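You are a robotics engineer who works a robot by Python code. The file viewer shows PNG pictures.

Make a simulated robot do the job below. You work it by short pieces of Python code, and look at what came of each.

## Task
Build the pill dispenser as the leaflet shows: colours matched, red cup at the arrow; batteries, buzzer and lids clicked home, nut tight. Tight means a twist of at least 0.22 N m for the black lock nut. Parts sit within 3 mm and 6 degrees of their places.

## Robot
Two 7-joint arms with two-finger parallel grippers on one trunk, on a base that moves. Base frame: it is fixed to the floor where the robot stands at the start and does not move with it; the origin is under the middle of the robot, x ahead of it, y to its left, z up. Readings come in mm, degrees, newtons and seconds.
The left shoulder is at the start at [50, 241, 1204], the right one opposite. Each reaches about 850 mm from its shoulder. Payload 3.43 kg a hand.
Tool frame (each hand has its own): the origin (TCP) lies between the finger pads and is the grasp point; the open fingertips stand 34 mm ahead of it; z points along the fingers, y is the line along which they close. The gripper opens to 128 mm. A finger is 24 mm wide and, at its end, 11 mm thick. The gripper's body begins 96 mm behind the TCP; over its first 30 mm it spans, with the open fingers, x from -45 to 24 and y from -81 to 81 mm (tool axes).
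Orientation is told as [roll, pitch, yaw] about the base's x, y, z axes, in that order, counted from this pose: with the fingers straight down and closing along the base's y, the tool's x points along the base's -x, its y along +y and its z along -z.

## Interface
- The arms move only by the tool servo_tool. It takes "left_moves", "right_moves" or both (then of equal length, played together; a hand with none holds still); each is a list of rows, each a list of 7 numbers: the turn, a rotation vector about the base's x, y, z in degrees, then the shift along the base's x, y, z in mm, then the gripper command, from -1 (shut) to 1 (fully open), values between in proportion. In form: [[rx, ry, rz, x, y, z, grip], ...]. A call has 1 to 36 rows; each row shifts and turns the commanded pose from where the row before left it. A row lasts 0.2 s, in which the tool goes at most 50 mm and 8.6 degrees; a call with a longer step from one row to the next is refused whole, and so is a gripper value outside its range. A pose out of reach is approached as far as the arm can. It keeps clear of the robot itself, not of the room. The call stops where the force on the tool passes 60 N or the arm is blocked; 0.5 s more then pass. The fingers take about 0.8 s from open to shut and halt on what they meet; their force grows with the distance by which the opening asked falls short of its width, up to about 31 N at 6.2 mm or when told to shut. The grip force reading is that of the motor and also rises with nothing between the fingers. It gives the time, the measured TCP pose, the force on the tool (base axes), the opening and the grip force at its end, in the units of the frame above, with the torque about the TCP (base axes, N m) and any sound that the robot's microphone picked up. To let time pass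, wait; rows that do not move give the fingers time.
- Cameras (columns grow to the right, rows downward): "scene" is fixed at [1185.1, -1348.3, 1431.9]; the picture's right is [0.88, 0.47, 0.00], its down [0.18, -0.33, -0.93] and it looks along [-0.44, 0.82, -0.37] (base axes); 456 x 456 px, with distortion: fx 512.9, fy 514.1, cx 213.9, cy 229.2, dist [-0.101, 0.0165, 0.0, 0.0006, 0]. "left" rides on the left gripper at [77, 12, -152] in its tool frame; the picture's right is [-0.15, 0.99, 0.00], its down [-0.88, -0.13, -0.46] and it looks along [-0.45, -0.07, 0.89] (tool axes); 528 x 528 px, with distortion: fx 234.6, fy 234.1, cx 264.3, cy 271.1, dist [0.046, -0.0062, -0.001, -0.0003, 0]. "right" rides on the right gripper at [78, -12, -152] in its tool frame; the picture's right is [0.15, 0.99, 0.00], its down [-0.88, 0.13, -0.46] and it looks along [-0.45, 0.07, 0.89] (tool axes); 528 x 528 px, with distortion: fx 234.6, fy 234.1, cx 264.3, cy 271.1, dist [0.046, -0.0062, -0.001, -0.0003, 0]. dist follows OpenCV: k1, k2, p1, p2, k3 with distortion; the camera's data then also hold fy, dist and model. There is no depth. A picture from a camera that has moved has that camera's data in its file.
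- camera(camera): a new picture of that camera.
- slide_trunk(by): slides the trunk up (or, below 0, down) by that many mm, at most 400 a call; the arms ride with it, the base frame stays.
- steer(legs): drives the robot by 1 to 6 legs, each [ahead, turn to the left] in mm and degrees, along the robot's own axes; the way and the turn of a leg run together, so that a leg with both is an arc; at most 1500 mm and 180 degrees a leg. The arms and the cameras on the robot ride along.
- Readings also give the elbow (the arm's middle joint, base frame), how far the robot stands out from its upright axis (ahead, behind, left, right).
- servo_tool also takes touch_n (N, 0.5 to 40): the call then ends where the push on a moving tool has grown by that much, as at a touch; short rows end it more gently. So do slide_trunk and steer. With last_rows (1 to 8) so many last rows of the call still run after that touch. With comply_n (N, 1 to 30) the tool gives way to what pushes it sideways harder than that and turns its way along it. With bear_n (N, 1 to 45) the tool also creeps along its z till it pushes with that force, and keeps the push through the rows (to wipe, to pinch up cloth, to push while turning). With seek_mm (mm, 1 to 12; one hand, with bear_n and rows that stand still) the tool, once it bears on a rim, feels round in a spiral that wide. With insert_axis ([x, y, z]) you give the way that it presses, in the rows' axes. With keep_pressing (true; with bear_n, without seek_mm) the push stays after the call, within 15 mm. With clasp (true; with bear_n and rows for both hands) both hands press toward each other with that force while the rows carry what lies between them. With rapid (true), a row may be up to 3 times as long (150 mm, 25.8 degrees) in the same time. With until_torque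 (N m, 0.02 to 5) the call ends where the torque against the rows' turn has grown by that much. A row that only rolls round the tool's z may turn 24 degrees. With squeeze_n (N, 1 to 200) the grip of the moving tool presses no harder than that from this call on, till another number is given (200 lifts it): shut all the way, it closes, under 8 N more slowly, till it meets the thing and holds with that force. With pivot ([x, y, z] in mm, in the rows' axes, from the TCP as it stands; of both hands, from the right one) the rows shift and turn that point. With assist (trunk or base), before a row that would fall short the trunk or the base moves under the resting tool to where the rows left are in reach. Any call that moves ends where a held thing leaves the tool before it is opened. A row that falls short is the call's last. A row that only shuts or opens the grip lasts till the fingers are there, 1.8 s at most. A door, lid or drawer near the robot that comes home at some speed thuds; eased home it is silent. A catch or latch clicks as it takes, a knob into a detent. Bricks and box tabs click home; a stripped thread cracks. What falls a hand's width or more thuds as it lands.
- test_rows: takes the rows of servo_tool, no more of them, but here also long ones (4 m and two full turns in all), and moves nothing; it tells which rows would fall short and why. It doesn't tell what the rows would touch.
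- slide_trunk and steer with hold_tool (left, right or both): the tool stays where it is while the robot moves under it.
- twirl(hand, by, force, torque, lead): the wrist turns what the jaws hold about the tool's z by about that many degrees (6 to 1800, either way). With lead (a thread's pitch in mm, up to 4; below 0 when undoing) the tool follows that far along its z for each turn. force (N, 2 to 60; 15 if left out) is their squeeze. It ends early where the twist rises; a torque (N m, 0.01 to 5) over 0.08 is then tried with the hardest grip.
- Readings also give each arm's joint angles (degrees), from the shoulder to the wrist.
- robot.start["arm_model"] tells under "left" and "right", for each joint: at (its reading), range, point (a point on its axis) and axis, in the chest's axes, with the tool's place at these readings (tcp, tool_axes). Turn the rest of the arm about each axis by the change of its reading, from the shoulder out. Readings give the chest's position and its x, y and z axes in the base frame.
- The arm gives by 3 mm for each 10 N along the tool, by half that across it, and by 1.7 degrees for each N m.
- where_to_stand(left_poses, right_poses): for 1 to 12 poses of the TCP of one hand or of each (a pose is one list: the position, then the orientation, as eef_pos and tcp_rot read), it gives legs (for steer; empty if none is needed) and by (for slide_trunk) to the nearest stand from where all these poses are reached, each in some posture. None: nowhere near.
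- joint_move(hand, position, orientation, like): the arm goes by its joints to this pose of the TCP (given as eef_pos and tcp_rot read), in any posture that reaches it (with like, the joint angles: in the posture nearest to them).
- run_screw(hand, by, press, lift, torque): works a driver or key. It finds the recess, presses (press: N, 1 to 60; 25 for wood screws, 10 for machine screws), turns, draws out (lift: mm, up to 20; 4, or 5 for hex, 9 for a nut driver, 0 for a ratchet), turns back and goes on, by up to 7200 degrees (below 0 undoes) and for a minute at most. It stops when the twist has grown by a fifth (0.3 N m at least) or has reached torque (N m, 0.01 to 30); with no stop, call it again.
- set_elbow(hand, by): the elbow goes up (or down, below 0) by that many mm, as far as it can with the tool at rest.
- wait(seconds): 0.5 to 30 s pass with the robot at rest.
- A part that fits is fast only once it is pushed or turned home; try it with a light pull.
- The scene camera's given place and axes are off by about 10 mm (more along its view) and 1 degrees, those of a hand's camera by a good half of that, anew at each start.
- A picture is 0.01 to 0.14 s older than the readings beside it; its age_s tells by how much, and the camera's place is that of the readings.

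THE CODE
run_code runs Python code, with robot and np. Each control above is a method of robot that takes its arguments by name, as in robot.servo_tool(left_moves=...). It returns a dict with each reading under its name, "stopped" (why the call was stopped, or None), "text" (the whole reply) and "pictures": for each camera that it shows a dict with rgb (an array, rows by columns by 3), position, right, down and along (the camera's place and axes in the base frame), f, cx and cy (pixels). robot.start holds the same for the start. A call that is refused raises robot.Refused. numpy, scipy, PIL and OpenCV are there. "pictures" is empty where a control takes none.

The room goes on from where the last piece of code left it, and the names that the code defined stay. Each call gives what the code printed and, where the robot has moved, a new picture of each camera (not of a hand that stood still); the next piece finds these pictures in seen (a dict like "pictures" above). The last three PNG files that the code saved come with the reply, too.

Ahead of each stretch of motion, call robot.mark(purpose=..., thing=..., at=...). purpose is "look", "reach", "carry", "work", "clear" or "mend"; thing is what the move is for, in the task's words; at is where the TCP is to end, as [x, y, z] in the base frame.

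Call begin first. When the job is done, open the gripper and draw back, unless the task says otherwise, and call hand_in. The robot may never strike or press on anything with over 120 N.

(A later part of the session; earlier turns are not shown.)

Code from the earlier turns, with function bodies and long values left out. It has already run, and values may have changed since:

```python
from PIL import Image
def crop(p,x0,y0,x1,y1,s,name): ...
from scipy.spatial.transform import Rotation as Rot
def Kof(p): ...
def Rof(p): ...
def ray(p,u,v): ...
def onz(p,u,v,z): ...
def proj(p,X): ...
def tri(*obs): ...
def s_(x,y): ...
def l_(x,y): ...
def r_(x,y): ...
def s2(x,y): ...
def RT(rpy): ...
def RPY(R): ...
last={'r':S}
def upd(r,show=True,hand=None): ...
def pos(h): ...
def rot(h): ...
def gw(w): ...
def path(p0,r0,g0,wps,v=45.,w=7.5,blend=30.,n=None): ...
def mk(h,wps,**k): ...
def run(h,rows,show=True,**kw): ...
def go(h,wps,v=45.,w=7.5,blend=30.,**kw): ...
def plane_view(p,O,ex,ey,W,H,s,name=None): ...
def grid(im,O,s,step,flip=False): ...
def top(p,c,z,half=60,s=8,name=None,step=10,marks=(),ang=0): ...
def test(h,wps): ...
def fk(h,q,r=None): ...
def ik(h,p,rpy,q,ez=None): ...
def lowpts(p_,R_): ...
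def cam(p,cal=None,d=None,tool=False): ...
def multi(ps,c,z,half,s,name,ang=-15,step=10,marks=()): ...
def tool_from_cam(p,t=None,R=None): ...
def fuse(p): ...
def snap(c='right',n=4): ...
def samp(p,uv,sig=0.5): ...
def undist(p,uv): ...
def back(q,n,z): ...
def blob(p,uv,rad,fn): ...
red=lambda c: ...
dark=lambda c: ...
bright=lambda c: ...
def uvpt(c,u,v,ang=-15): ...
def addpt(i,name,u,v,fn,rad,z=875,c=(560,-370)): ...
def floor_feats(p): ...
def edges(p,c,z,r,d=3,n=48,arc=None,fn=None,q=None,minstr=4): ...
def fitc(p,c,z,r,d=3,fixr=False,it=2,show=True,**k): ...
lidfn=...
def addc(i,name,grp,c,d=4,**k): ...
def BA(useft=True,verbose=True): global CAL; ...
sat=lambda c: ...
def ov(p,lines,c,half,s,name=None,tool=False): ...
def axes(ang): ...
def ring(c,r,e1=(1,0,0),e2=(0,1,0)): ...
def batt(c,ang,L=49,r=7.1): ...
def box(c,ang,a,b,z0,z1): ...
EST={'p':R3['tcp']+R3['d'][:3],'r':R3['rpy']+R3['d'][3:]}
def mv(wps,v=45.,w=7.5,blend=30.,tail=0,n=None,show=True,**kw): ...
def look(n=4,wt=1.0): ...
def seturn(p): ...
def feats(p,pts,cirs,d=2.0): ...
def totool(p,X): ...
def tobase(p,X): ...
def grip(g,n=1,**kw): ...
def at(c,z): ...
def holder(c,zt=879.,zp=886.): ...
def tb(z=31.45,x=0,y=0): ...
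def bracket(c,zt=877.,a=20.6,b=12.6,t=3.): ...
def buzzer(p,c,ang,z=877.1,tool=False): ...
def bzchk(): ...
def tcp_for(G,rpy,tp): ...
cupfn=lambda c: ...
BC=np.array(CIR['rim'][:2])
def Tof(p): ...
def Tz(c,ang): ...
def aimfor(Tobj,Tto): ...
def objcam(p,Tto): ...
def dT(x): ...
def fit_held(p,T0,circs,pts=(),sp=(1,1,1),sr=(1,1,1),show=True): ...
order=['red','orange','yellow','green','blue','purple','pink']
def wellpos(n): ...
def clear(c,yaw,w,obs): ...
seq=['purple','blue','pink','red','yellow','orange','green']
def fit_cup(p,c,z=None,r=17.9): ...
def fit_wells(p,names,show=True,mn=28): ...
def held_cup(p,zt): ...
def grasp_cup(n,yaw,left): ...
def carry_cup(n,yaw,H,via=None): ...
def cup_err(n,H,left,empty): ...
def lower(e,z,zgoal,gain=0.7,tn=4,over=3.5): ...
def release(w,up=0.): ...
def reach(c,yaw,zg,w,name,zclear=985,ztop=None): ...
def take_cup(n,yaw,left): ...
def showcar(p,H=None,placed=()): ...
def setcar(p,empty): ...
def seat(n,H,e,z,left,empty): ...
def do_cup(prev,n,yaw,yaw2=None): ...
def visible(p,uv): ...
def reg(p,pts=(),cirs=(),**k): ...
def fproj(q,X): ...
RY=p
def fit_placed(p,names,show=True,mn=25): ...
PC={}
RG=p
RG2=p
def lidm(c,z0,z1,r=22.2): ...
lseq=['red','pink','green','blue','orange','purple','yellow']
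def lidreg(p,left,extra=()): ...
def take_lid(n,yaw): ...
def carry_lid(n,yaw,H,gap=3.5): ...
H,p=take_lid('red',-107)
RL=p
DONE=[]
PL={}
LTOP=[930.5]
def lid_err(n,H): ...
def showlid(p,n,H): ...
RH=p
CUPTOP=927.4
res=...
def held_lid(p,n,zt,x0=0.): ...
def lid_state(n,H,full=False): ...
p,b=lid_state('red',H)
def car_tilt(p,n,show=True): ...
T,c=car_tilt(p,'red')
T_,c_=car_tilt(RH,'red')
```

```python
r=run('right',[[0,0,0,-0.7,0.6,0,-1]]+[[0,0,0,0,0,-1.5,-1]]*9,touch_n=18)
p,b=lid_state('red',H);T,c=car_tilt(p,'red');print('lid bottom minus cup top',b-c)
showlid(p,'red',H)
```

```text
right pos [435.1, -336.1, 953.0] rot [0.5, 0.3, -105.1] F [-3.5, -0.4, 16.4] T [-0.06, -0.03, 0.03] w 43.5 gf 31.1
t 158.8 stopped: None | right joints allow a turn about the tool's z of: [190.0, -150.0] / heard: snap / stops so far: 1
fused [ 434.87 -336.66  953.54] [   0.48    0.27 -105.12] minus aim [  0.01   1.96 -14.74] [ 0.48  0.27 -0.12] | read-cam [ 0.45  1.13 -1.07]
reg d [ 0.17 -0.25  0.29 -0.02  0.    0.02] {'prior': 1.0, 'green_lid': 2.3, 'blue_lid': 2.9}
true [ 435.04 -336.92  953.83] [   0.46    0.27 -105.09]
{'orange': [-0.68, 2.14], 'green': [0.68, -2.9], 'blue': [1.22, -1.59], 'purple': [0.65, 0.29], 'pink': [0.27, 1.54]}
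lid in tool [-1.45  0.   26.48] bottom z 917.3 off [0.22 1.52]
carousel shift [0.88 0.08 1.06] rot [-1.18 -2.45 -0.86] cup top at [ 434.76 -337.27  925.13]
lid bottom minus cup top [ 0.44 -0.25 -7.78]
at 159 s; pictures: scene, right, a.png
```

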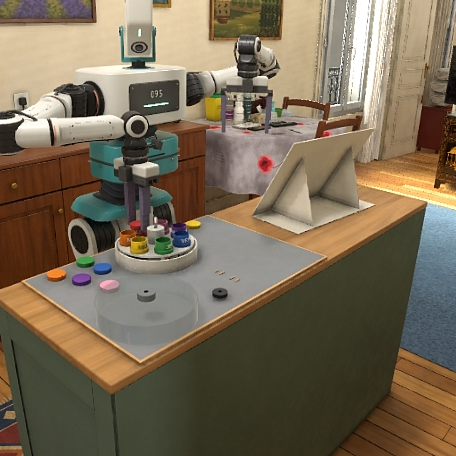

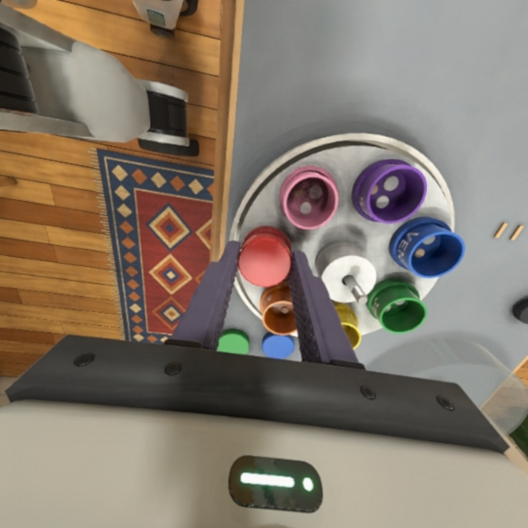

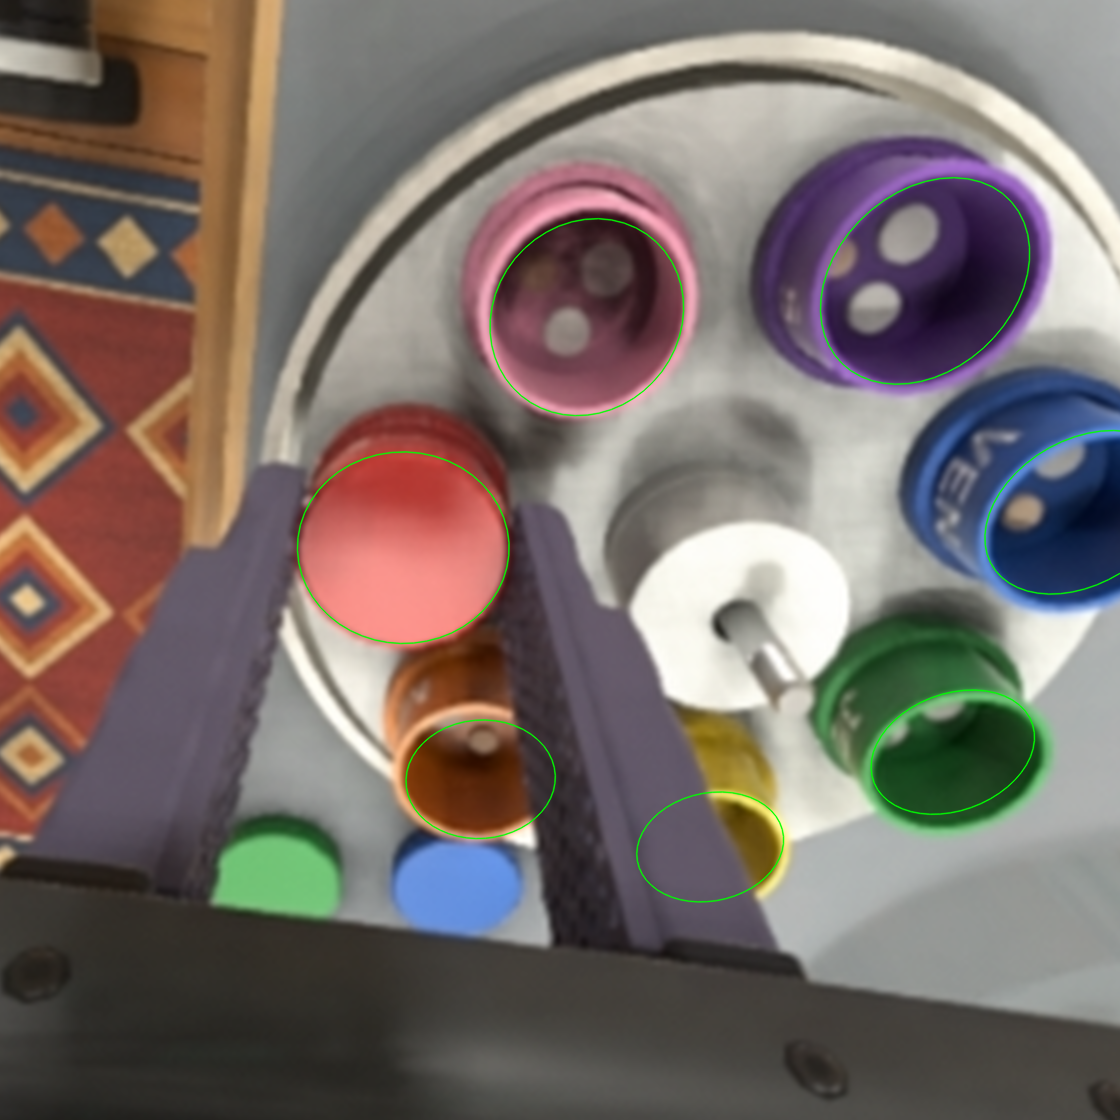

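```python
def after_release(n,up):
    robot.mark(purpose='clear',thing=n+' lid',at=at(PC[n],990).tolist())
    rows=[[0,0,0,0,0,up*0.6,-1],[0,0,0,0,0,up*0.4,-1],[0.]*6+[-1],[0.]*6+[gw(52)]]
    run('right',[[float(x) for x in r] for r in rows])
    p=look();lidreg(p,lseq[lseq.index(n)+1:]);seturn(p);EST['r'][:2]*=0.5
    T,c=car_tilt(p,n)
    DONE.append(n)
    d=fit_placed(p,[m for m in order if m not in DONE],show=False,mn=30)
    print('moved',{m:(v-PC[m]).round(2).tolist() for m,v in d.items()})
    for m in order:
        PC[m]=d[m] if m in d else (T[:3,:3]@np.r_[PC[m]-BC,CUPTOP-893.7]+T[:3,3])[:2]
    for m in DONE:
        if m in PL: PL[m]=(T[:3,:3]@np.r_[PL[m]-BC,LTOP[0]-893.7]+T[:3,3])[:2]
    p['dil']=3;f=fitc(p,PC[n],LTOP[0],22.3,2.5,fn=lidfn[n],show=True);p.pop('dil');PL[n]=f[0];print('lid minus cup',PL[n]-PC[n])
    return p
LTOP[0]=929.5
p=after_release('red',8.5)
showlid(p,'red',H)
```

```text
right pos [434.7, -338.1, 955.0] rot [0.2, 0.4, -105.2] F [-0.3, 0.1, -0.9] T [0.0, 0.0, 0.04] w 51.5 gf 0.0
t 160.1 stopped: None | right joints allow a turn about the tool's z of: [190.0, -150.0] / stops so far: 1
fused [ 434.94 -338.02  955.22] [   0.09    0.33 -105.18] minus aim [  0.08   0.61 -13.06] [ 0.09  0.33 -0.18] | read-cam [-0.49 -0.16 -0.45]
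reg d [0.33 0.25 0.06 0.   0.01 0.03] {'prior': 1.0, 'green_lid': 3.0, 'blue_lid': 3.0}
true [ 435.28 -337.77  955.28] [   0.1     0.34 -105.15]
carousel shift [ 0.69 -0.16 -0.21] rot [ 0.07  0.16 -0.72] cup top at [ 435.99 -338.4   927.39]
moved {'orange': [0.51, 0.56], 'green': [-0.11, -0.58], 'blue': [0.43, -0.94], 'purple': [1.52, -0.46], 'pink': [1.54, 0.26]}
c [ 436.98 -339.55] r 22.35 n 40 med 0.23
lid minus cup [ 0.98 -1.15]
at 160 s; pictures: scene, right, a.png
```

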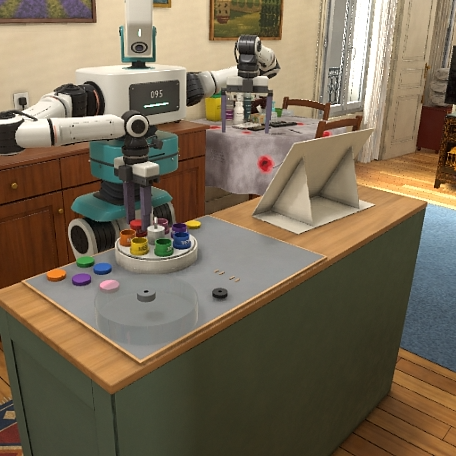

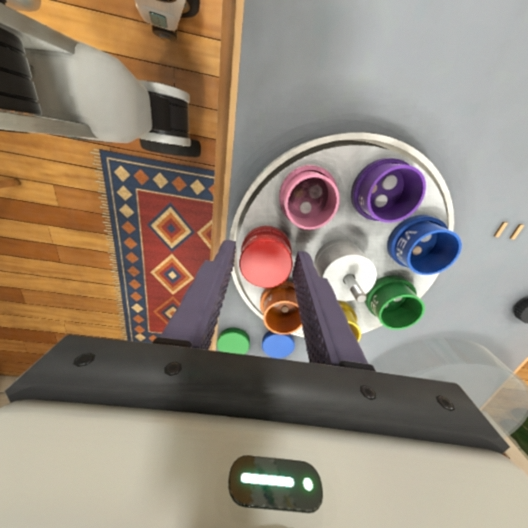

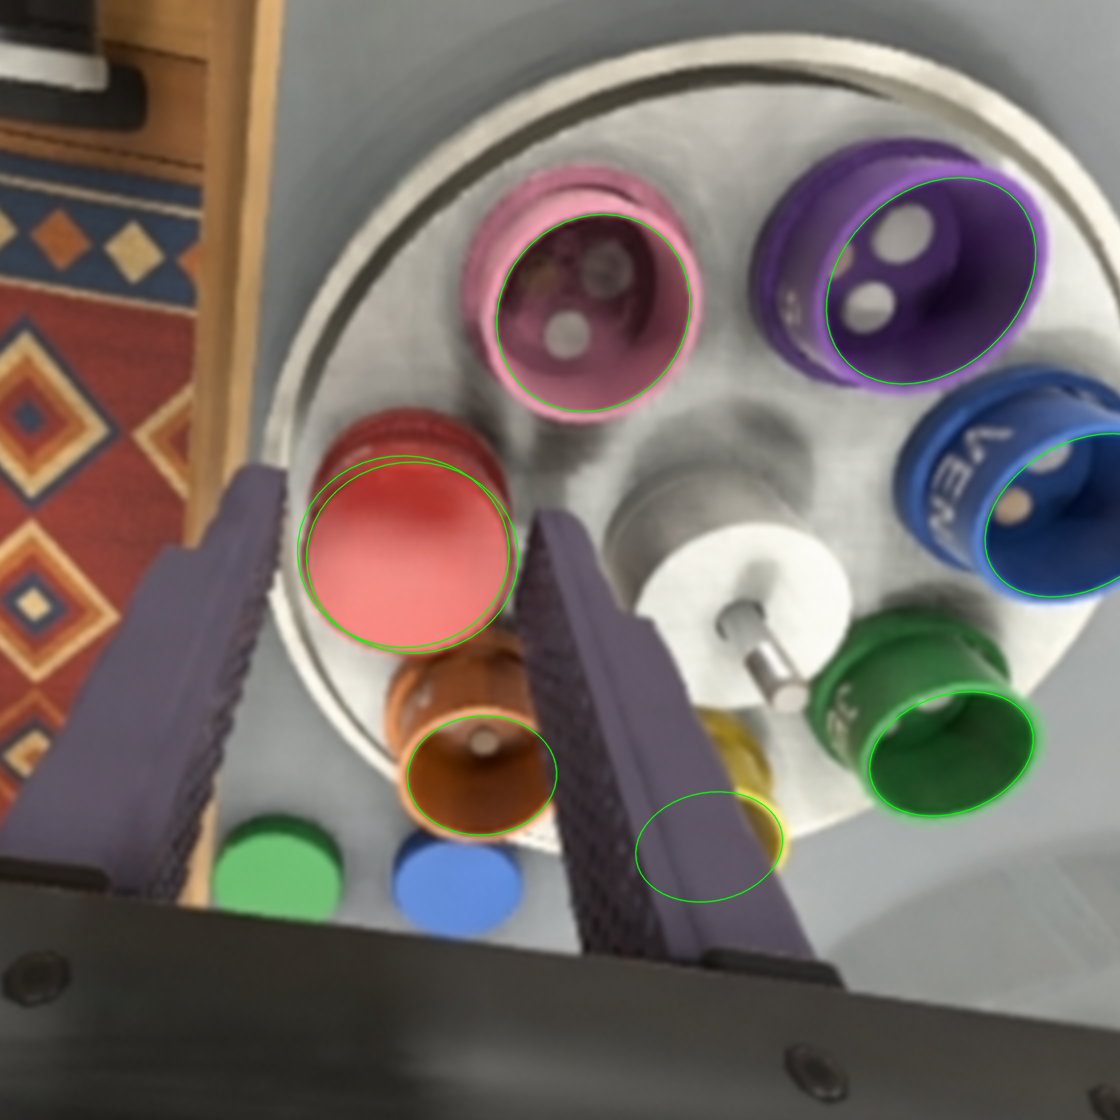

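```python
def do_lid(n,yaw,yaw2):
    H,p=take_lid(n,yaw)
    assert 42<last['r']['right_grip_width']<45.5 and abs(H[0])<2.5,H
    carry_lid(n,yaw2,H)
    p,e,e2,z=lid_err(n,H)
    return H,p,e,e2,z
def touch_lid(n,H,e,z):
    robot.mark(purpose='work',thing=n+' lid',at=at(PC[n],954).tolist())
    r=lower(e,z,921,gain=0.75,tn=3,over=0)
    p,b=lid_state(n,H);T,c=car_tilt(p,n);print('lid bottom minus cup top',b-c);return p,b-c
def press_lid(n,H,d):
    r=run('right',[[0,0,0,float(-0.6*d[0]),float(-0.6*d[1]),0,-1]]+[[0,0,0,0,0,-1.5,-1]]*int(round((7.8+d[2]+6.5)/1.5)),touch_n=20)
    p,b=lid_state(n,H);T,c=car_tilt(p,n);print('lid bottom minus cup top',b-c);return p,b-c,'snap' in r['text']
H,p,e,e2,z=do_lid('pink',-150,-150)
if np.hypot(*e2)<2.5: p,d=touch_lid('pink',H,(e+2*e2)/3,z)
showlid(p,'pink',H)
```

```text
right pos [507.3, -557.8, 891.7] rot [-0.1, 0.1, -150.0] F [-0.2, 0.4, -0.8] T [0.03, 0.03, -0.01] w 52.9 gf 0.0
t 163.4 stopped: None | right joints allow a turn about the tool's z of: [190.0, -140.0] / stops so far: 1
right pos [507.2, -557.9, 891.7] rot [-0.1, 0.1, -150.0] F [0.7, 0.8, -0.2] T [0.0, -0.04, 0.01] w 43.4 gf 31.3
t 164.6 stopped: None | right joints allow a turn about the tool's z of: [190.0, -140.0] / stops so far: 1
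fused [ 507.44 -557.96  892.81] [  -0.08    0.08 -149.96] minus aim [-1.2  -0.8  -0.99] [-0.08  0.08  0.04] | read-cam [-0.48  0.12 -2.22]
reg d [ 0.08 -0.12  0.44  0.02 -0.02  0.03] {'prior': 1.1, 'green_lid': 2.0, 'blue_lid': 2.1, 'purple_lid': 2.0, 'rim': 1.6}
true [ 507.52 -558.08  893.24] [  -0.06    0.06 -149.93]
lid in tool [ 1.19  0.   25.58]
right pos [473.2, -294.0, 966.4] rot [-0.1, 0.1, -150.0] F [0.8, -0.2, 0.0] T [0.0, -0.04, 0.0] w 43.4 gf 31.5
t 168.2 stopped: None | right joints allow a turn about the tool's z of: [140.0, -200.0] / stops so far: 1
fused [ 473.22 -294.64  966.53] [  -0.09    0.02 -149.89] minus aim [-1.32 -0.57  0.05] [-0.09  0.02  0.11] | read-cam [-0.04  1.28 -0.26]
reg d [ 0.08  0.45 -0.14  0.01 -0.01  0.02] {'prior': 1.0, 'blue_lid': 2.0, 'purple_lid': 2.5, 'yellow_lid': 1.6}
true [ 473.3  -294.19  966.39] [  -0.07    0.02 -149.87]
{'yellow': [-0.44, -0.48], 'green': [0.07, 0.06], 'blue': [-0.04, 0.21], 'purple': [-0.09, 0.11], 'redL': [-2.09, -0.83]}
lid in tool [ 1.17  0.   25.58] lid bottom z 930.8 off map [-1.28 -0.06] off seen [-1.19 -0.13]
right pos [474.3, -293.4, 955.8] rot [-0.1, 0.1, -150.0] F [0.3, 0.3, 1.4] T [0.02, 0.01, 0.0] w 43.4 gf 30.5
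t 169.5 stopped: None | right joints allow a turn about the tool's z of: [140.0, -200.0] / stops so far: 1
fused [ 473.68 -294.22  956.63] [  -0.09   -0.01 -149.9 ] minus aim [-1.78 -0.23 -9.86] [-0.09 -0.01  0.1 ] | read-cam [ 1.23  1.64 -1.65]
reg d [ 0.61  0.48  0.39  0.   -0.02  0.06] {'prior': 1.9, 'blue_lid': 2.3, 'purple_lid': 2.7, 'yellow_lid': 1.4}
true [ 474.29 -293.74  957.02] [  -0.08   -0.03 -149.85]
{'yellow': [-0.89, -0.82], 'green': [-0.21, -0.3], 'blue': [-0.31, 0.36], 'purple': [-0.37, 0.49]}
lid in tool [ 1.14  0.   25.58] bottom z 921.4 off [-0.28  0.38]
carousel shift [-0.77  1.15  1.99] rot [ 0.14  0.52 -0.01] cup top at [ 475.13 -292.41  929.8 ]
lid bottom minus cup top [ 0.17 -0.69 -8.37]
at 170 s; pictures: scene, right, a.png
```

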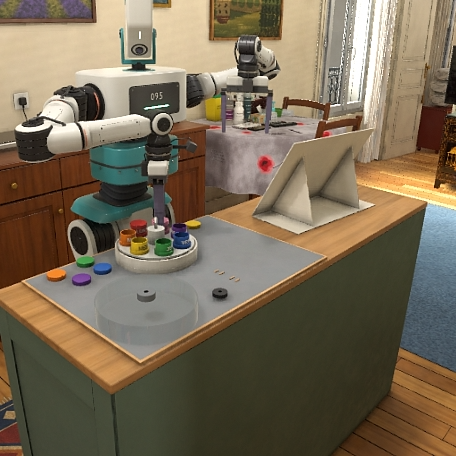

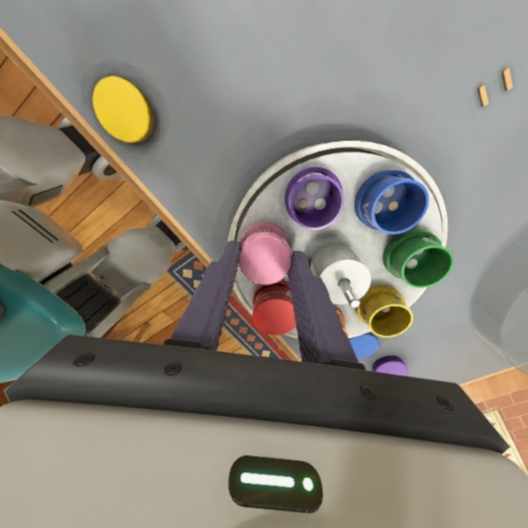

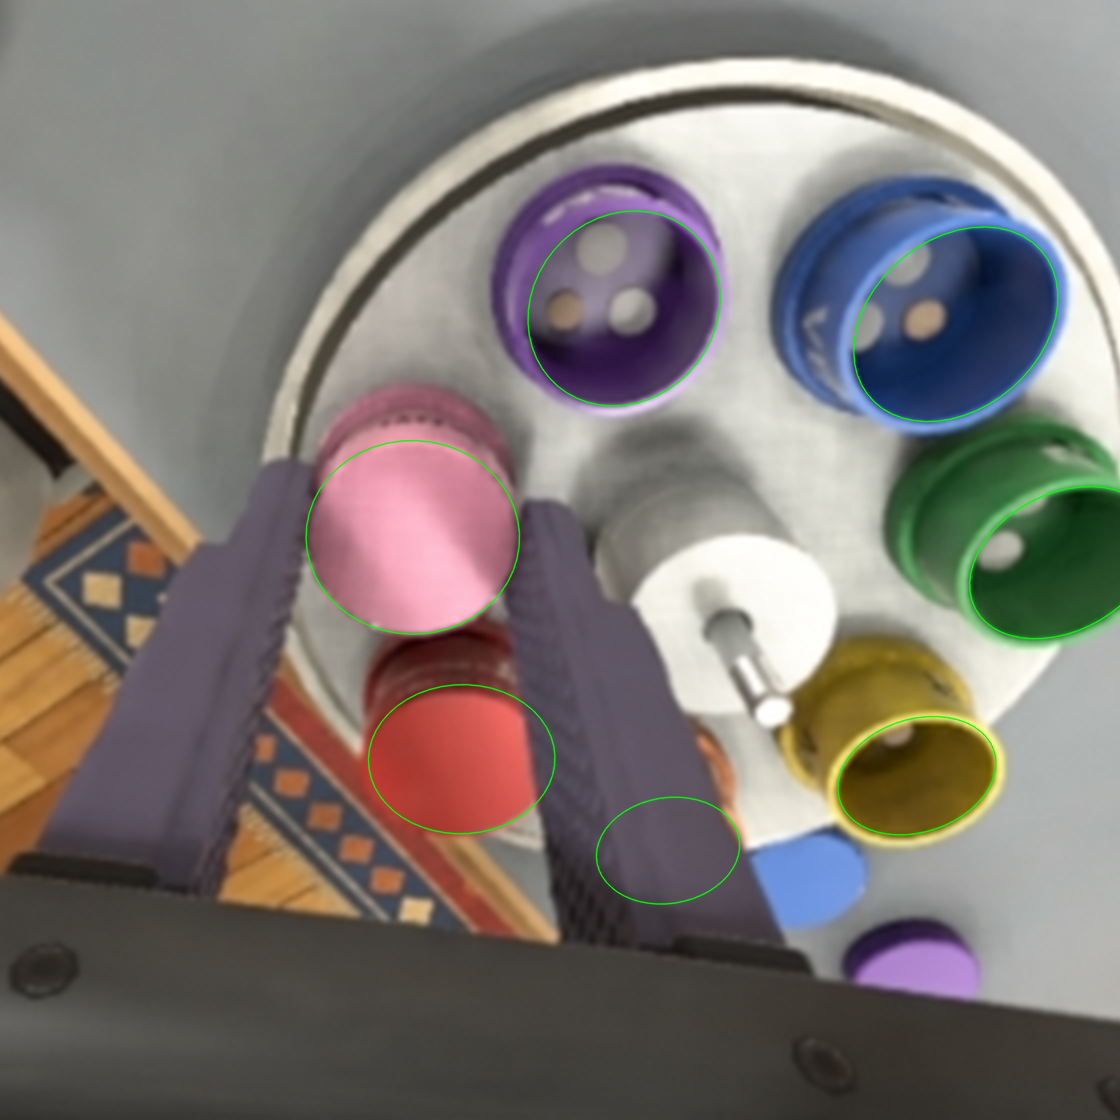

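```python
RP=p
PL.pop('red')
r=run('right',[[0,0,0,-0.2,0.5,-1.5,-1]]+[[0,0,0,0,0,-1.5,-1]]*7,touch_n=20)
p,b=lid_state('pink',H);T,c=car_tilt(p,'pink');print('lid bottom minus cup top',b-c)
Image.fromarray(np.hstack([ov(RP,[ring(at(PC['red'],zz),22.3) for zz in(zt,zt-10)],at(PC['red'],925),32,9) for zt in (929.5,931.5,933.5)])).save('a.png')
```

```text
right pos [475.1, -293.0, 952.9] rot [0.2, 0.2, -150.0] F [-1.9, 1.9, 18.6] T [-0.08, -0.02, 0.03] w 43.5 gf 31.2
t 171.4 stopped: None | right joints allow a turn about the tool's z of: [140.0, -200.0] / heard: snap / stops so far: 1
fused [ 474.75 -294.01  952.58] [   0.26    0.29 -149.94] minus aim [ -0.71  -0.02 -13.9 ] [0.26 0.29 0.06] | read-cam [0.71 2.02 0.65]
reg d [-0.04  1.03  0.41  0.06  0.    0.11] {'prior': 2.8, 'blue_lid': 2.4, 'purple_lid': 1.8, 'yellow_lid': 1.7}
true [ 474.7  -292.98  952.99] [   0.33    0.3  -149.83]
{'yellow': [-2.62, -2.19], 'green': [-0.9, -1.19], 'blue': [-0.15, -0.04], 'purple': [-0.24, 1.88]}
lid in tool [ 0.68  0.   25.58] bottom z 917.4 off [0.39 1.08]
carousel shift [-0.37  0.21  1.35] rot [-2.88 -0.64 -0.39] cup top at [ 475.29 -291.48  925.23]
lid bottom minus cup top [ 0.68 -0.91 -7.82]
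at 171 s; pictures: scene, right, a.png
```

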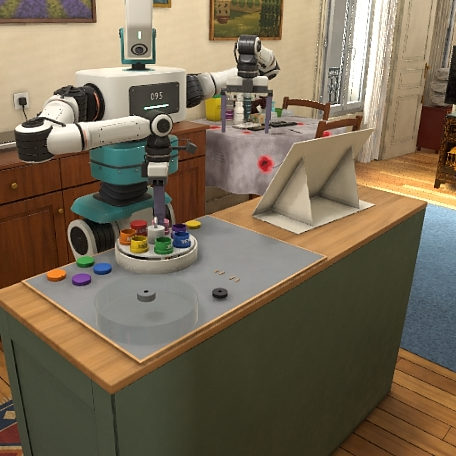

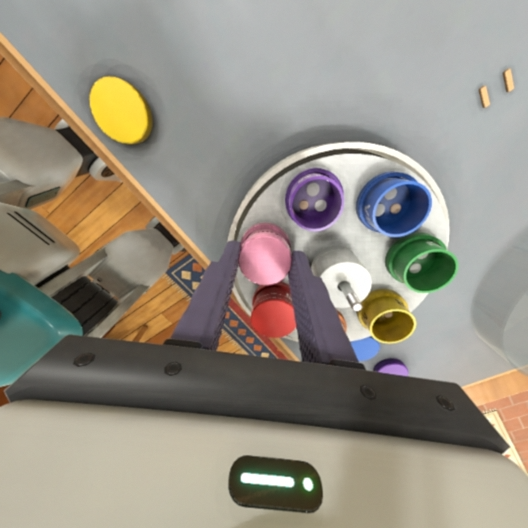

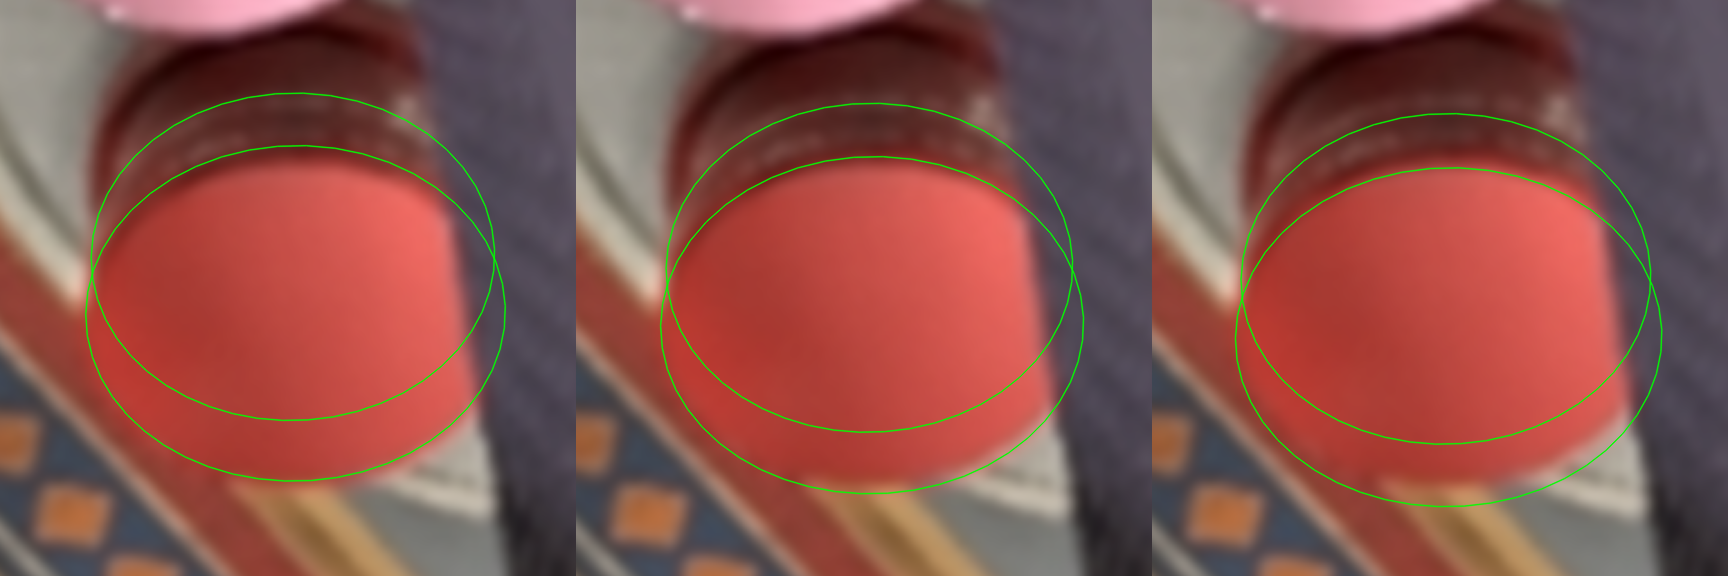

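```python
LTOP[0]=930.7
p=after_release('pink',8.0);RPK=p
f=fitc(p,PC['red'],LTOP[0],22.3,2.5,fn=lidfn['red']);PL['red']=f[0];print('red lid minus cup',f[0]-PC['red'])
H,p,e,e2,z=do_lid('green',-152,-135)
if np.hypot(*e2)<2.5: p,d=touch_lid('green',H,(e+2*e2)/3,z)
showlid(p,'green',H)
```

```text
right pos [474.6, -293.5, 952.8] rot [0.0, 0.1, -149.9] F [0.6, 0.3, 0.2] T [-0.03, 0.04, 0.0] w 51.7 gf 0.1
t 172.7 stopped: None | right joints allow a turn about the tool's z of: [140.0, -200.0] / stops so far: 1
fused [ 474.34 -293.58  953.25] [   0.04    0.1  -149.84] minus aim [ -1.11   0.42 -13.23] [0.04 0.1  0.16] | read-cam [ 0.51  0.15 -0.89]
reg d [-0.19  0.18 -0.3  -0.01  0.    0.01] {'prior': 0.8, 'blue_lid': 2.6, 'purple_lid': 2.2, 'yellow_lid': 1.4}
true [ 474.16 -293.4   952.95] [   0.04    0.1  -149.84]
carousel shift [-0.41  0.33  0.72] rot [ 0.17  0.56 -0.07] cup top at [ 475.58 -293.21  928.58]
moved {'yellow': [-0.56, -0.39], 'green': [-0.0, 0.16], 'blue': [-0.07, 0.22], 'purple': [-0.02, -0.07]}
c [ 476.05 -294.09] r 22.28 n 40 med 0.32
lid minus cup [ 0.47 -0.88]
c [ 435.87 -339.79] r 22.48 n 36 med 0.33
red lid minus cup [-0.07 -1.71]
right pos [375.2, -487.5, 891.7] rot [0.1, 0.1, -152.1] F [-0.2, 0.0, 0.6] T [0.01, 0.02, -0.03] w 52.5 gf 0.0
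t 176.0 stopped: None | right joints allow a turn about the tool's z of: [180.0, -160.0] / stops so far: 1
right pos [375.2, -487.4, 891.7] rot [0.1, 0.1, -152.1] F [0.2, -0.9, 0.6] T [-0.03, 0.0, -0.03] w 43.5 gf 31.4
t 177.2 stopped: None | right joints allow a turn about the tool's z of: [180.0, -160.0] / stops so far: 1
fused [ 375.61 -486.81  892.45] [   0.11    0.13 -152.06] minus aim [-0.06 -0.84 -1.35] [ 0.11  0.13 -0.06] | read-cam [-0.82 -1.17 -1.51]
reg d [-0.14  0.01  0.11  0.03 -0.02 -0.01] {'prior': 0.6, 'blue_lid': 2.6, 'orange_lid': 1.7, 'purple_lid': 3.1, 'rim': 1.3}
true [ 375.47 -486.8   892.56] [   0.14    0.11 -152.07]
lid in tool [ 0.21  0.   24.9 ]
right pos [556.3, -402.6, 966.1] rot [0.1, -0.2, -135.0] F [-0.3, 0.3, -0.2] T [-0.02, 0.02, 0.0] w 43.5 gf 31.3
t 180.1 stopped: None | right joints allow a turn about the tool's z of: [180.0, -160.0] / stops so far: 1
fused [ 555.93 -403.04  966.51] [   0.05   -0.15 -134.98] minus aim [-0.35  0.11  0.71] [ 0.05 -0.15  0.02] | read-cam [ 0.75  0.88 -0.82]
reg d [ 0.54 -0.35 -0.03 -0.01 -0.02  0.03] {'prior': 1.4, 'blue_lid': 1.7}
true [ 556.47 -403.39  966.49] [   0.03   -0.16 -134.95]
{'orange': [-0.36, -0.36], 'yellow': [-0.37, 0.29], 'blue': [-0.33, 0.01], 'purple': [-0.24, -0.06], 'redL': [-0.0, 0.17], 'pinkL': [-0.7, 0.68]}
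lid in tool [ 0.2  0.  24.9] lid bottom z 931.6 off map [ 0.15 -0.35] off seen [ 0.5  -0.43]
right pos [556.5, -403.2, 956.4] rot [0.1, -0.1, -135.0] F [-0.1, -0.1, 1.0] T [0.01, -0.01, 0.01] w 43.5 gf 30.7
t 181.8 stopped: None | right joints allow a turn about the tool's z of: [180.0, -160.0] / stops so far: 1
fused [ 556.01 -403.39  956.5 ] [   0.05   -0.05 -134.94] minus aim [ 0.02 -0.55 -9.29] [ 0.05 -0.05  0.06] | read-cam [ 0.99  0.39 -0.21]
reg d [-0.05  0.3  -0.16  0.01 -0.01 -0.01] {'prior': 0.7, 'blue_lid': 2.0}
true [ 555.95 -403.09  956.35] [   0.06   -0.06 -134.95]
{'orange': [-0.5, -0.97], 'yellow': [0.14, 0.09], 'blue': [-0.02, -0.4], 'purple': [-0.23, -0.29]}
lid in tool [ 0.29  0.   24.9 ] bottom z 921.4 off [-0.32  0.02]
carousel shift [-0.23  0.04  0.39] rot [ 0.72  0.41 -0.09] cup top at [ 556.36 -403.45  926.82]
lid bottom minus cup top [-0.25  0.48 -5.37]
at 182 s; pictures: scene, right, a.png
```

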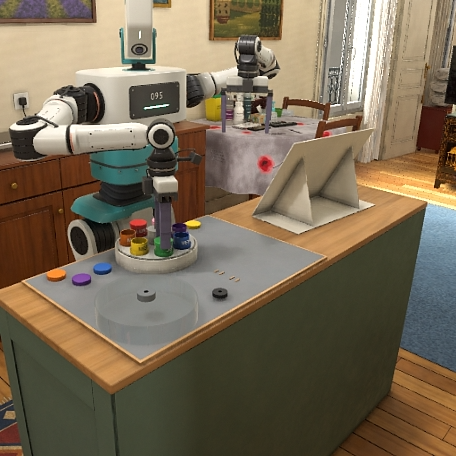

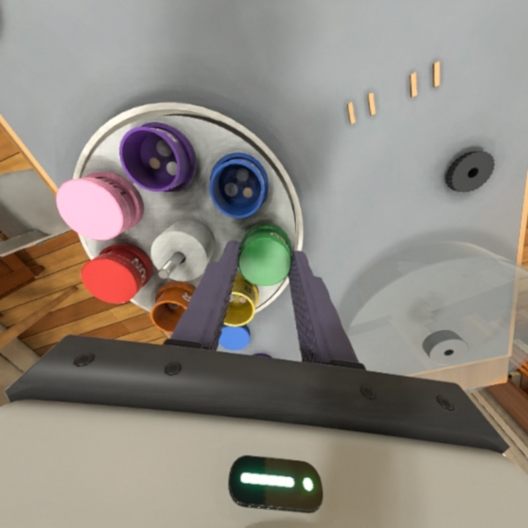

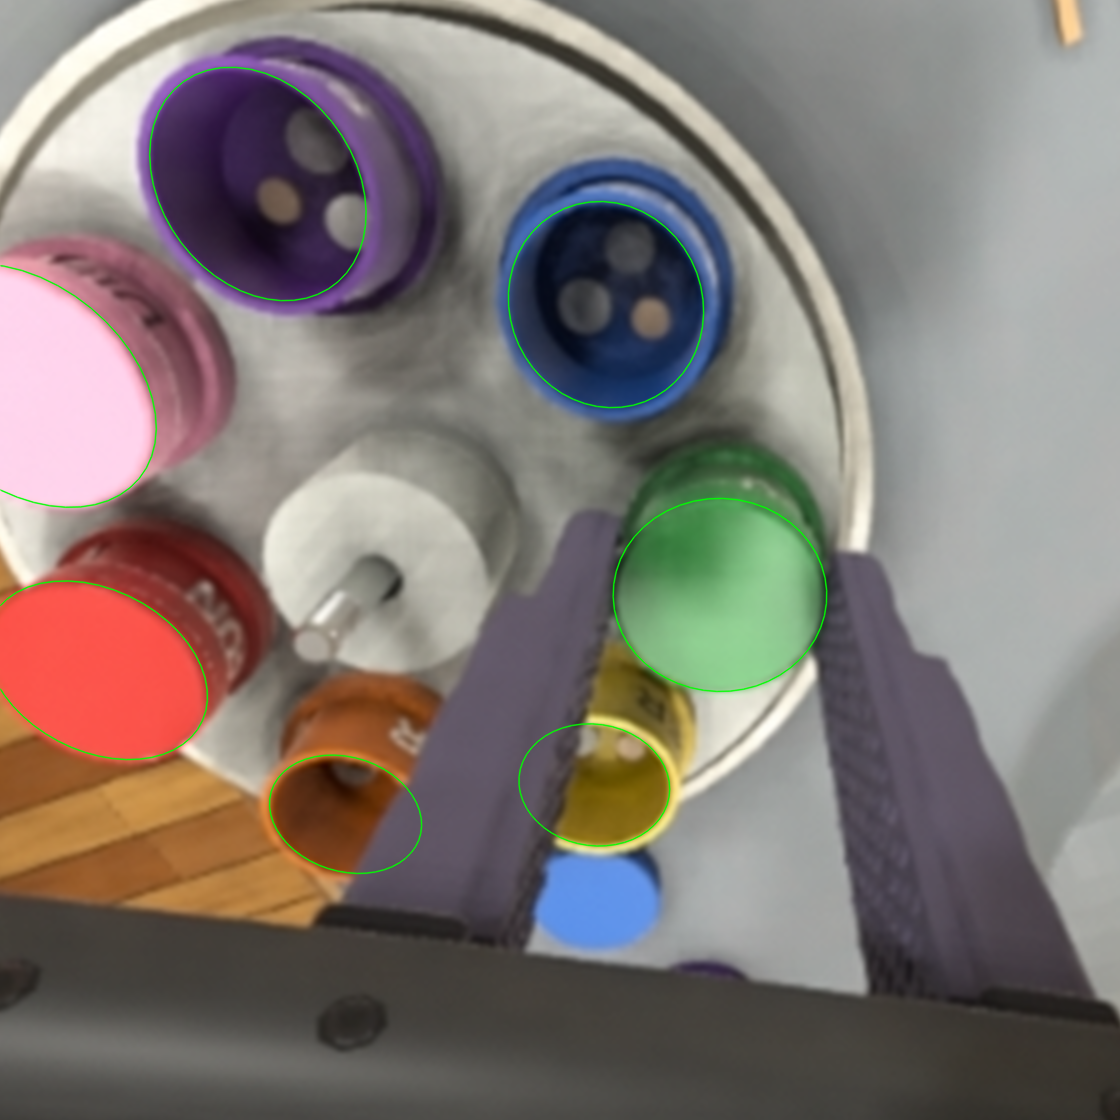

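```python
RGL=p
def press_lid(n,H,d):
    k=int(round((7.8+d[2]+9.5)/1.5))
    r=run('right',[[0,0,0,float(-0.5*d[0]),float(-0.5*d[1]),-1.5,-1]]+[[0,0,0,0,0,-1.5,-1]]*(k-1),touch_n=22)
    p,b=lid_state(n,H);T,c=car_tilt(p,n);print('lid bottom minus cup top',b-c)
    return p,b-c,'snap' in r['text'],r
p,d,ok,r=press_lid('green',H,d)
if ok:
    p=after_release('green',9.5 if r['stopped'] is None else 3);EST['p'][2]-=0.4
    H,p,e,e2,z=do_lid('blue',-100,-80)
    if np.hypot(*e2)<2.5: p,d=touch_lid('blue',H,(e+2*e2)/3,z)
    showlid(p,'blue',H)
```

```text
right pos [557.5, -403.0, 953.4] rot [0.1, -0.1, -135.0] F [-1.5, -0.7, 17.6] T [0.1, 0.17, 0.01] w 43.6 gf 30.8
t 183.8 stopped: None | right joints allow a turn about the tool's z of: [180.0, -160.0] / heard: snap / stops so far: 1
fused [ 557.19 -402.72  952.8 ] [   0.06   -0.01 -134.96] minus aim [  1.2    0.12 -13.  ] [ 0.06 -0.01  0.04] | read-cam [ 0.63 -0.55  1.2 ]
reg d [-0.12  0.32 -0.08  0.01 -0.   -0.02] {'prior': 0.7, 'blue_lid': 2.3}
true [ 557.06 -402.41  952.71] [   0.07   -0.01 -134.98]
{'orange': [-1.88, -1.01], 'yellow': [1.37, 1.08], 'blue': [0.68, 0.3], 'purple': [0.1, 0.23]}
lid in tool [ 0.45  0.   24.9 ] bottom z 917.8 off [0.81 0.71]
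carousel shift [-0.6   1.28  1.41] rot [2.04 2.13 0.01] cup top at [ 557.01 -402.85  925.14]
lid bottom minus cup top [ 0.22  0.56 -7.32]
right pos [555.9, -402.3, 953.2] rot [0.1, -0.2, -135.0] F [0.8, 0.9, 0.1] T [-0.01, 0.01, -0.02] w 51.9 gf 0.1
t 185.1 stopped: None | right joints allow a turn about the tool's z of: [180.0, -160.0] / stops so far: 1
fused [ 556.62 -402.96  953.43] [   0.07   -0.19 -135.  ] minus aim [  0.63  -0.12 -12.37] [ 0.07 -0.19 -0.  ] | read-cam [-1.43  1.31 -0.46]
reg d [ 0.02  0.44 -0.16  0.01 -0.01 -0.02] {'prior': 1.0, 'blue_lid': 3.0}
true [ 556.64 -402.52  953.27] [   0.08   -0.2  -135.02]
carousel shift [-0.78  1.14  0.11] rot [ 0.03 -0.16 -0.03] cup top at [ 555.52 -401.9   927.63]
moved {'blue': [-0.91, 1.1], 'purple': [-0.91, 1.05]}
c [ 555.24 -400.68] r 22.11 n 40 med 0.27
lid minus cup [-0.28  1.22]
right pos [436.9, -494.5, 894.3] rot [0.1, 0.2, -100.4] F [-0.6, -0.3, -0.2] T [0.0, 0.02, -0.02] w 52.9 gf 0.0
t 188.2 stopped: None | right joints allow a turn about the tool's z of: [230.0, -110.0] / stops so far: 1
right pos [436.9, -494.5, 894.2] rot [0.1, 0.2, -100.4] F [0.2, -0.9, -0.2] T [0.01, 0.0, -0.01] w 43.7 gf 31.3
t 189.8 stopped: None | right joints allow a turn about the tool's z of: [230.0, -110.0] / stops so far: 1
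fused [ 436.7  -494.22  894.2 ] [   0.12    0.15 -100.4 ] minus aim [ 0.   -0.13  0.4 ] [ 0.12  0.15 -0.4 ] | read-cam [ 0.39 -0.56 -0.  ]
reg d [-1.11 -0.4  -0.34  0.05 -0.01  0.03] {'prior': 2.6, 'purple_lid': 3.8, 'rim': 1.5}
true [ 435.6  -494.62  893.86] [   0.17    0.14 -100.36]
lid in tool [ 0.41  0.   26.2 ]
right pos [569.7, -344.0, 966.9] rot [-0.1, 0.1, -80.3] F [-0.5, -0.6, -1.4] T [-0.01, -0.01, 0.01] w 43.7 gf 31.4
t 192.9 stopped: None | right joints allow a turn about the tool's z of: [230.0, -110.0] / stops so far: 1
fused [ 571.01 -344.47  967.08] [ -0.12   0.06 -80.27] minus aim [-0.71 -0.69 -0.02] [-0.12  0.06 -0.27] | read-cam [-2.61  0.93 -0.35]
reg d [-0.1   0.01  0.03 -0.01  0.03  0.02] {'prior': 0.5, 'orange_lid': 1.4, 'purple_lid': 1.9}
true [ 570.91 -344.46  967.1 ] [ -0.13   0.08 -80.25]
{'orange': [-0.28, -0.87], 'yellow': [-0.14, -0.33], 'purple': [-0.52, -0.35], 'redL': [0.16, -0.33], 'pinkL': [-0.39, -0.24]}
lid in tool [ 0.35  0.   26.2 ] lid bottom z 930.9 off map [-0.89 -0.72] off seen [-0.61 -0.39]
right pos [571.8, -343.4, 960.3] rot [-0.1, 0.1, -80.3] F [-0.2, -0.7, 1.1] T [0.0, 0.0, 0.0] w 43.7 gf 30.1
t 194.6 stopped: stopped in row 5 (right hand): the force on the tool changed by as much as was asked; the commanded pose now lies on the row's line, as far along as the tool got | right joints allow a turn about the tool's z of: [230.0, -110.0] / stops so far: 1 / stopped in row 5 (right hand): the force on the tool changed by as much as was asked; the commanded pose now lies on the row's line, as far along as the tool got
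fused [ 571.8  -344.19  960.88] [ -0.13   0.05 -80.3 ] minus aim [-0.44 -0.79 -6.22] [-0.13  0.05 -0.3 ] | read-cam [ 0.    1.59 -1.16]
reg d [0. 0. 0. 0. 0. 0.] {'prior': 0.0}
true [ 571.8  -344.19  960.88] [ -0.13   0.05 -80.3 ]
{'orange': [-0.62, -3.0], 'yellow': [-0.09, -2.18], 'purple': [0.62, -0.23]}
lid in tool [ 0.18  0.   26.2 ] bottom z 924.7 off [ 0.  -0.4]
carousel shift [-0.45 -1.18  0.77] rot [-1.09  1.9   0.07] cup top at [ 572.26 -343.87  925.63]
lid bottom minus cup top [-0.61  0.09 -0.94]
at 195 s; pictures: scene, right, a.png
```

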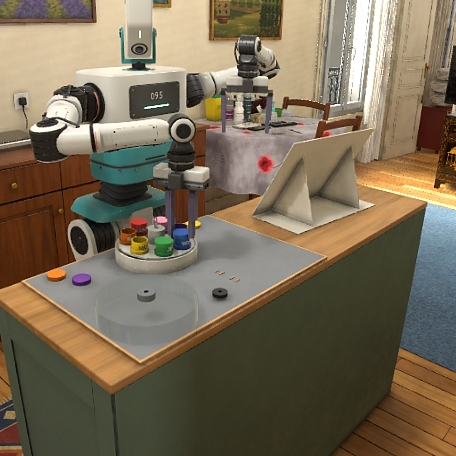

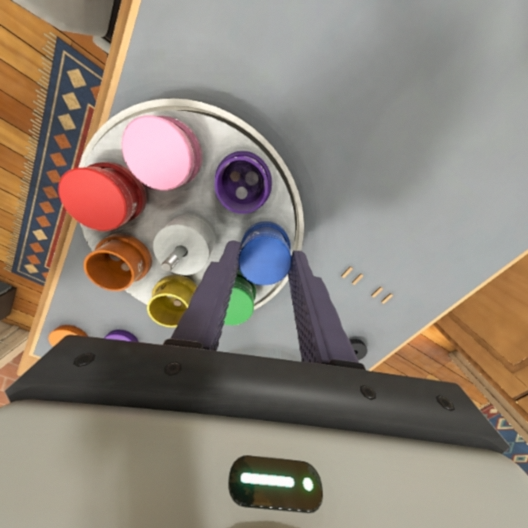

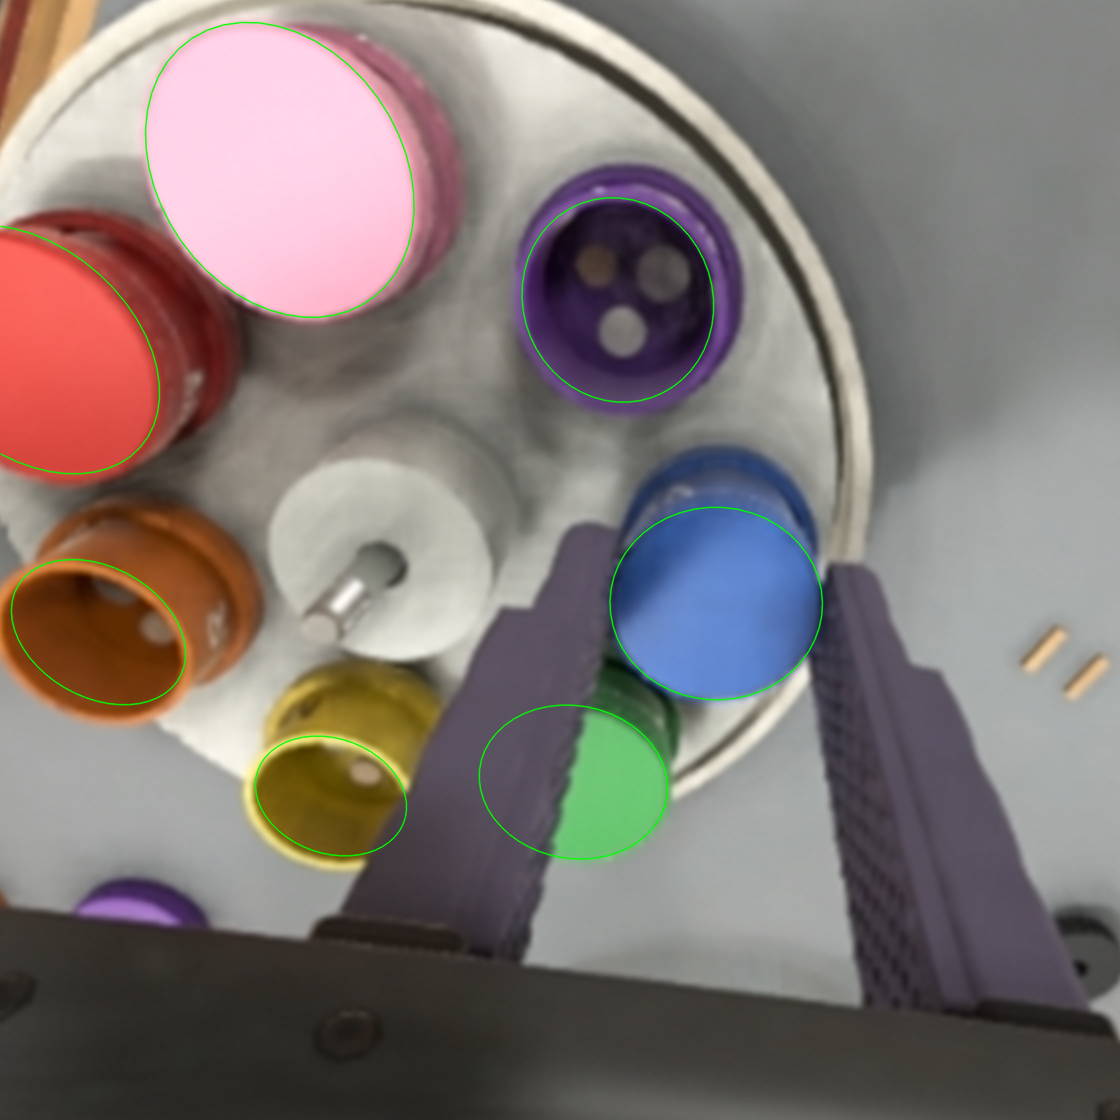

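```python
def press_lid(n,H,d):
    k=int(round((7.8+d[2]+(9.5 if d[2]<-4 else 7))/1.5))
    first=[0,0,0,float(-0.5*d[0]),float(-0.5*d[1]),-1.5,-1] if d[2]<-4 else [0,0,0,float(-0.9*d[0]),float(-0.9*d[1]),0,-1]
    r=run('right',[first]+[[0,0,0,0,0,-1.5,-1]]*(k-(d[2]<-4)),touch_n=22)
    p,b=lid_state(n,H);T,c=car_tilt(p,n);print('lid bottom minus cup top',b-c)
    return p,b-c,'snap' in r['text'],r
p,d,ok,r=press_lid('blue',H,d)
showlid(p,'blue',H)
if ok:
    p=after_release('blue',9.5 if r['stopped'] is None else 3);EST['p'][2]-=0.4
    H,p,e,e2,z=do_lid('orange',-42,-52)
    if np.hypot(*e2)<2.5: p,d=touch_lid('orange',H,(e+2*e2)/3,z)
    showlid(p,'orange',H)
```

```text
right pos [572.7, -343.9, 953.2] rot [-0.3, 0.3, -80.4] F [0.6, 1.0, 13.2] T [0.02, 0.19, -0.01] w 43.7 gf 30.5
t 196.9 stopped: None | right joints allow a turn about the tool's z of: [230.0, -110.0] / heard: snap / stops so far: 1
fused [ 573.41 -344.31  953.69] [ -0.24   0.18 -80.34] minus aim [  1.17  -0.91 -13.41] [-0.24  0.18 -0.34] | read-cam [-1.43  0.83 -0.97]
reg d [0. 0. 0. 0. 0. 0.] {'prior': 0.0}
true [ 573.41 -344.31  953.69] [ -0.24   0.18 -80.34]
{'orange': [1.47, -3.14], 'yellow': [1.79, -2.27], 'purple': [1.95, -0.56]}
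lid in tool [-0.15  0.   26.2 ] bottom z 917.5 off [ 1.53 -0.45]
carousel shift [ 1.18 -1.32  0.61] rot [-1.08  1.85  0.06] cup top at [ 573.86 -344.01  925.53]
lid bottom minus cup top [-0.69  0.19 -8.04]
right pos [572.9, -345.2, 957.5] rot [-0.3, 0.2, -80.4] F [0.5, -0.1, -0.2] T [-0.01, -0.01, 0.02] w 52.4 gf 0.1
t 198.0 stopped: None | right joints allow a turn about the tool's z of: [230.0, -110.0] / stops so far: 1
fused [ 572.59 -345.89  957.35] [ -0.24   0.16 -80.35] minus aim [ 0.35 -2.49 -9.75] [-0.24  0.16 -0.35] | read-cam [0.62 1.39 0.3 ]
reg d [0. 0. 0. 0. 0. 0.] {'prior': 0.0}
true [ 572.59 -345.89  957.35] [ -0.24   0.16 -80.35]
carousel shift [ 0.76 -1.26  0.71] rot [-0.38 -0.86 -0.74] cup top at [ 572.05 -345.29  929.05]
moved {'orange': [-0.3, -0.76], 'purple': [0.76, -1.67]}
c [ 571.78 -346.2 ] r 22.02 n 46 med 0.33
lid minus cup [-0.27 -0.91]
right pos [363.9, -576.5, 892.0] rot [0.0, -0.1, -41.8] F [-0.3, 0.3, 0.2] T [-0.02, 0.0, 0.01] w 52.4 gf 0.0
t 201.7 stopped: None | right joints allow a turn about the tool's z of: [300.0, -30.0] / stops so far: 1
right pos [363.8, -576.5, 891.9] rot [0.1, -0.1, -41.8] F [0.8, 0.1, 0.0] T [-0.03, -0.03, 0.01] w 43.4 gf 30.9
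t 202.8 stopped: None | right joints allow a turn about the tool's z of: [300.0, -30.0] / stops so far: 1
fused [ 364.32 -576.44  892.67] [  0.1   -0.09 -41.82] minus aim [-0.25  1.03 -1.13] [ 0.1  -0.09  0.18] | read-cam [-1.04 -0.12 -1.54]
reg d [-0.21 -0.22 -0.37 -0.02  0.01  0.01] {'prior': 1.0, 'rim': 0.9}
true [ 364.11 -576.66  892.3 ] [  0.08  -0.08 -41.81]
lid in tool [-1.37  0.   24.63]
right pos [445.0, -395.0, 963.5] rot [0.1, 0.1, -51.6] F [0.6, -0.1, -1.2] T [0.0, 0.0, -0.01] w 43.4 gf 31.3
t 205.7 stopped: None | right joints allow a turn about the tool's z of: [260.0, -80.0] / stops so far: 1
fused [ 445.52 -395.88  964.58] [  0.09   0.07 -51.61] minus aim [-0.01  1.68 -0.96] [0.09 0.07 0.39] | read-cam [-1.05  1.77 -2.16]
reg d [-0.62 -0.14  0.1  -0.01  0.02 -0.03] {'prior': 1.4, 'purple_lid': 2.6}
true [ 444.9  -396.02  964.68] [  0.08   0.1  -51.65]
{'yellow': [-0.29, 0.75], 'purple': [-0.53, 0.16], 'redL': [0.54, 1.78], 'pinkL': [0.55, 1.22], 'blueL': [-0.2, 0.82]}
lid in tool [-1.01  0.   24.63] lid bottom z 930.0 off map [-0.84  1.89] off seen [-0.64  1.07]
right pos [446.2, -397.4, 962.0] rot [0.1, 0.1, -51.6] F [0.5, 0.2, 2.1] T [0.02, -0.01, 0.0] w 43.4 gf 31.2
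t 207.2 stopped: stopped in row 5 (right hand): the force on the tool changed by as much as was asked; the commanded pose now lies on the row's line, as far along as the tool got | right joints allow a turn about the tool's z of: [260.0, -80.0] / stops so far: 1 / stopped in row 5 (right hand): the force on the tool changed by as much as was asked; the commanded pose now lies on the row's line, as far along as the tool got
fused [ 446.63 -397.78  961.48] [  0.14   0.08 -51.6 ] minus aim [ 0.57  0.78 -4.05] [0.14 0.08 0.4 ] | read-cam [-0.86  0.77  1.03]
reg d [-0.81  0.07 -0.16  0.01  0.03 -0.05] {'prior': 1.8, 'purple_lid': 2.4}
true [ 445.81 -397.72  961.32] [  0.15   0.1  -51.65]
{'yellow': [0.37, 1.11], 'purple': [1.4, 0.77]}
lid in tool [-1.54  0.   24.63] bottom z 926.7 off [ 0.31 -0.06]
carousel shift [ 1.45  1.18 -0.17] rot [-0.29 -0.42 -0.59] cup top at [ 447.15 -396.7   927.02]
lid bottom minus cup top [-0.46 -2.   -0.34]
at 207 s; pictures: scene, right, a.png
```

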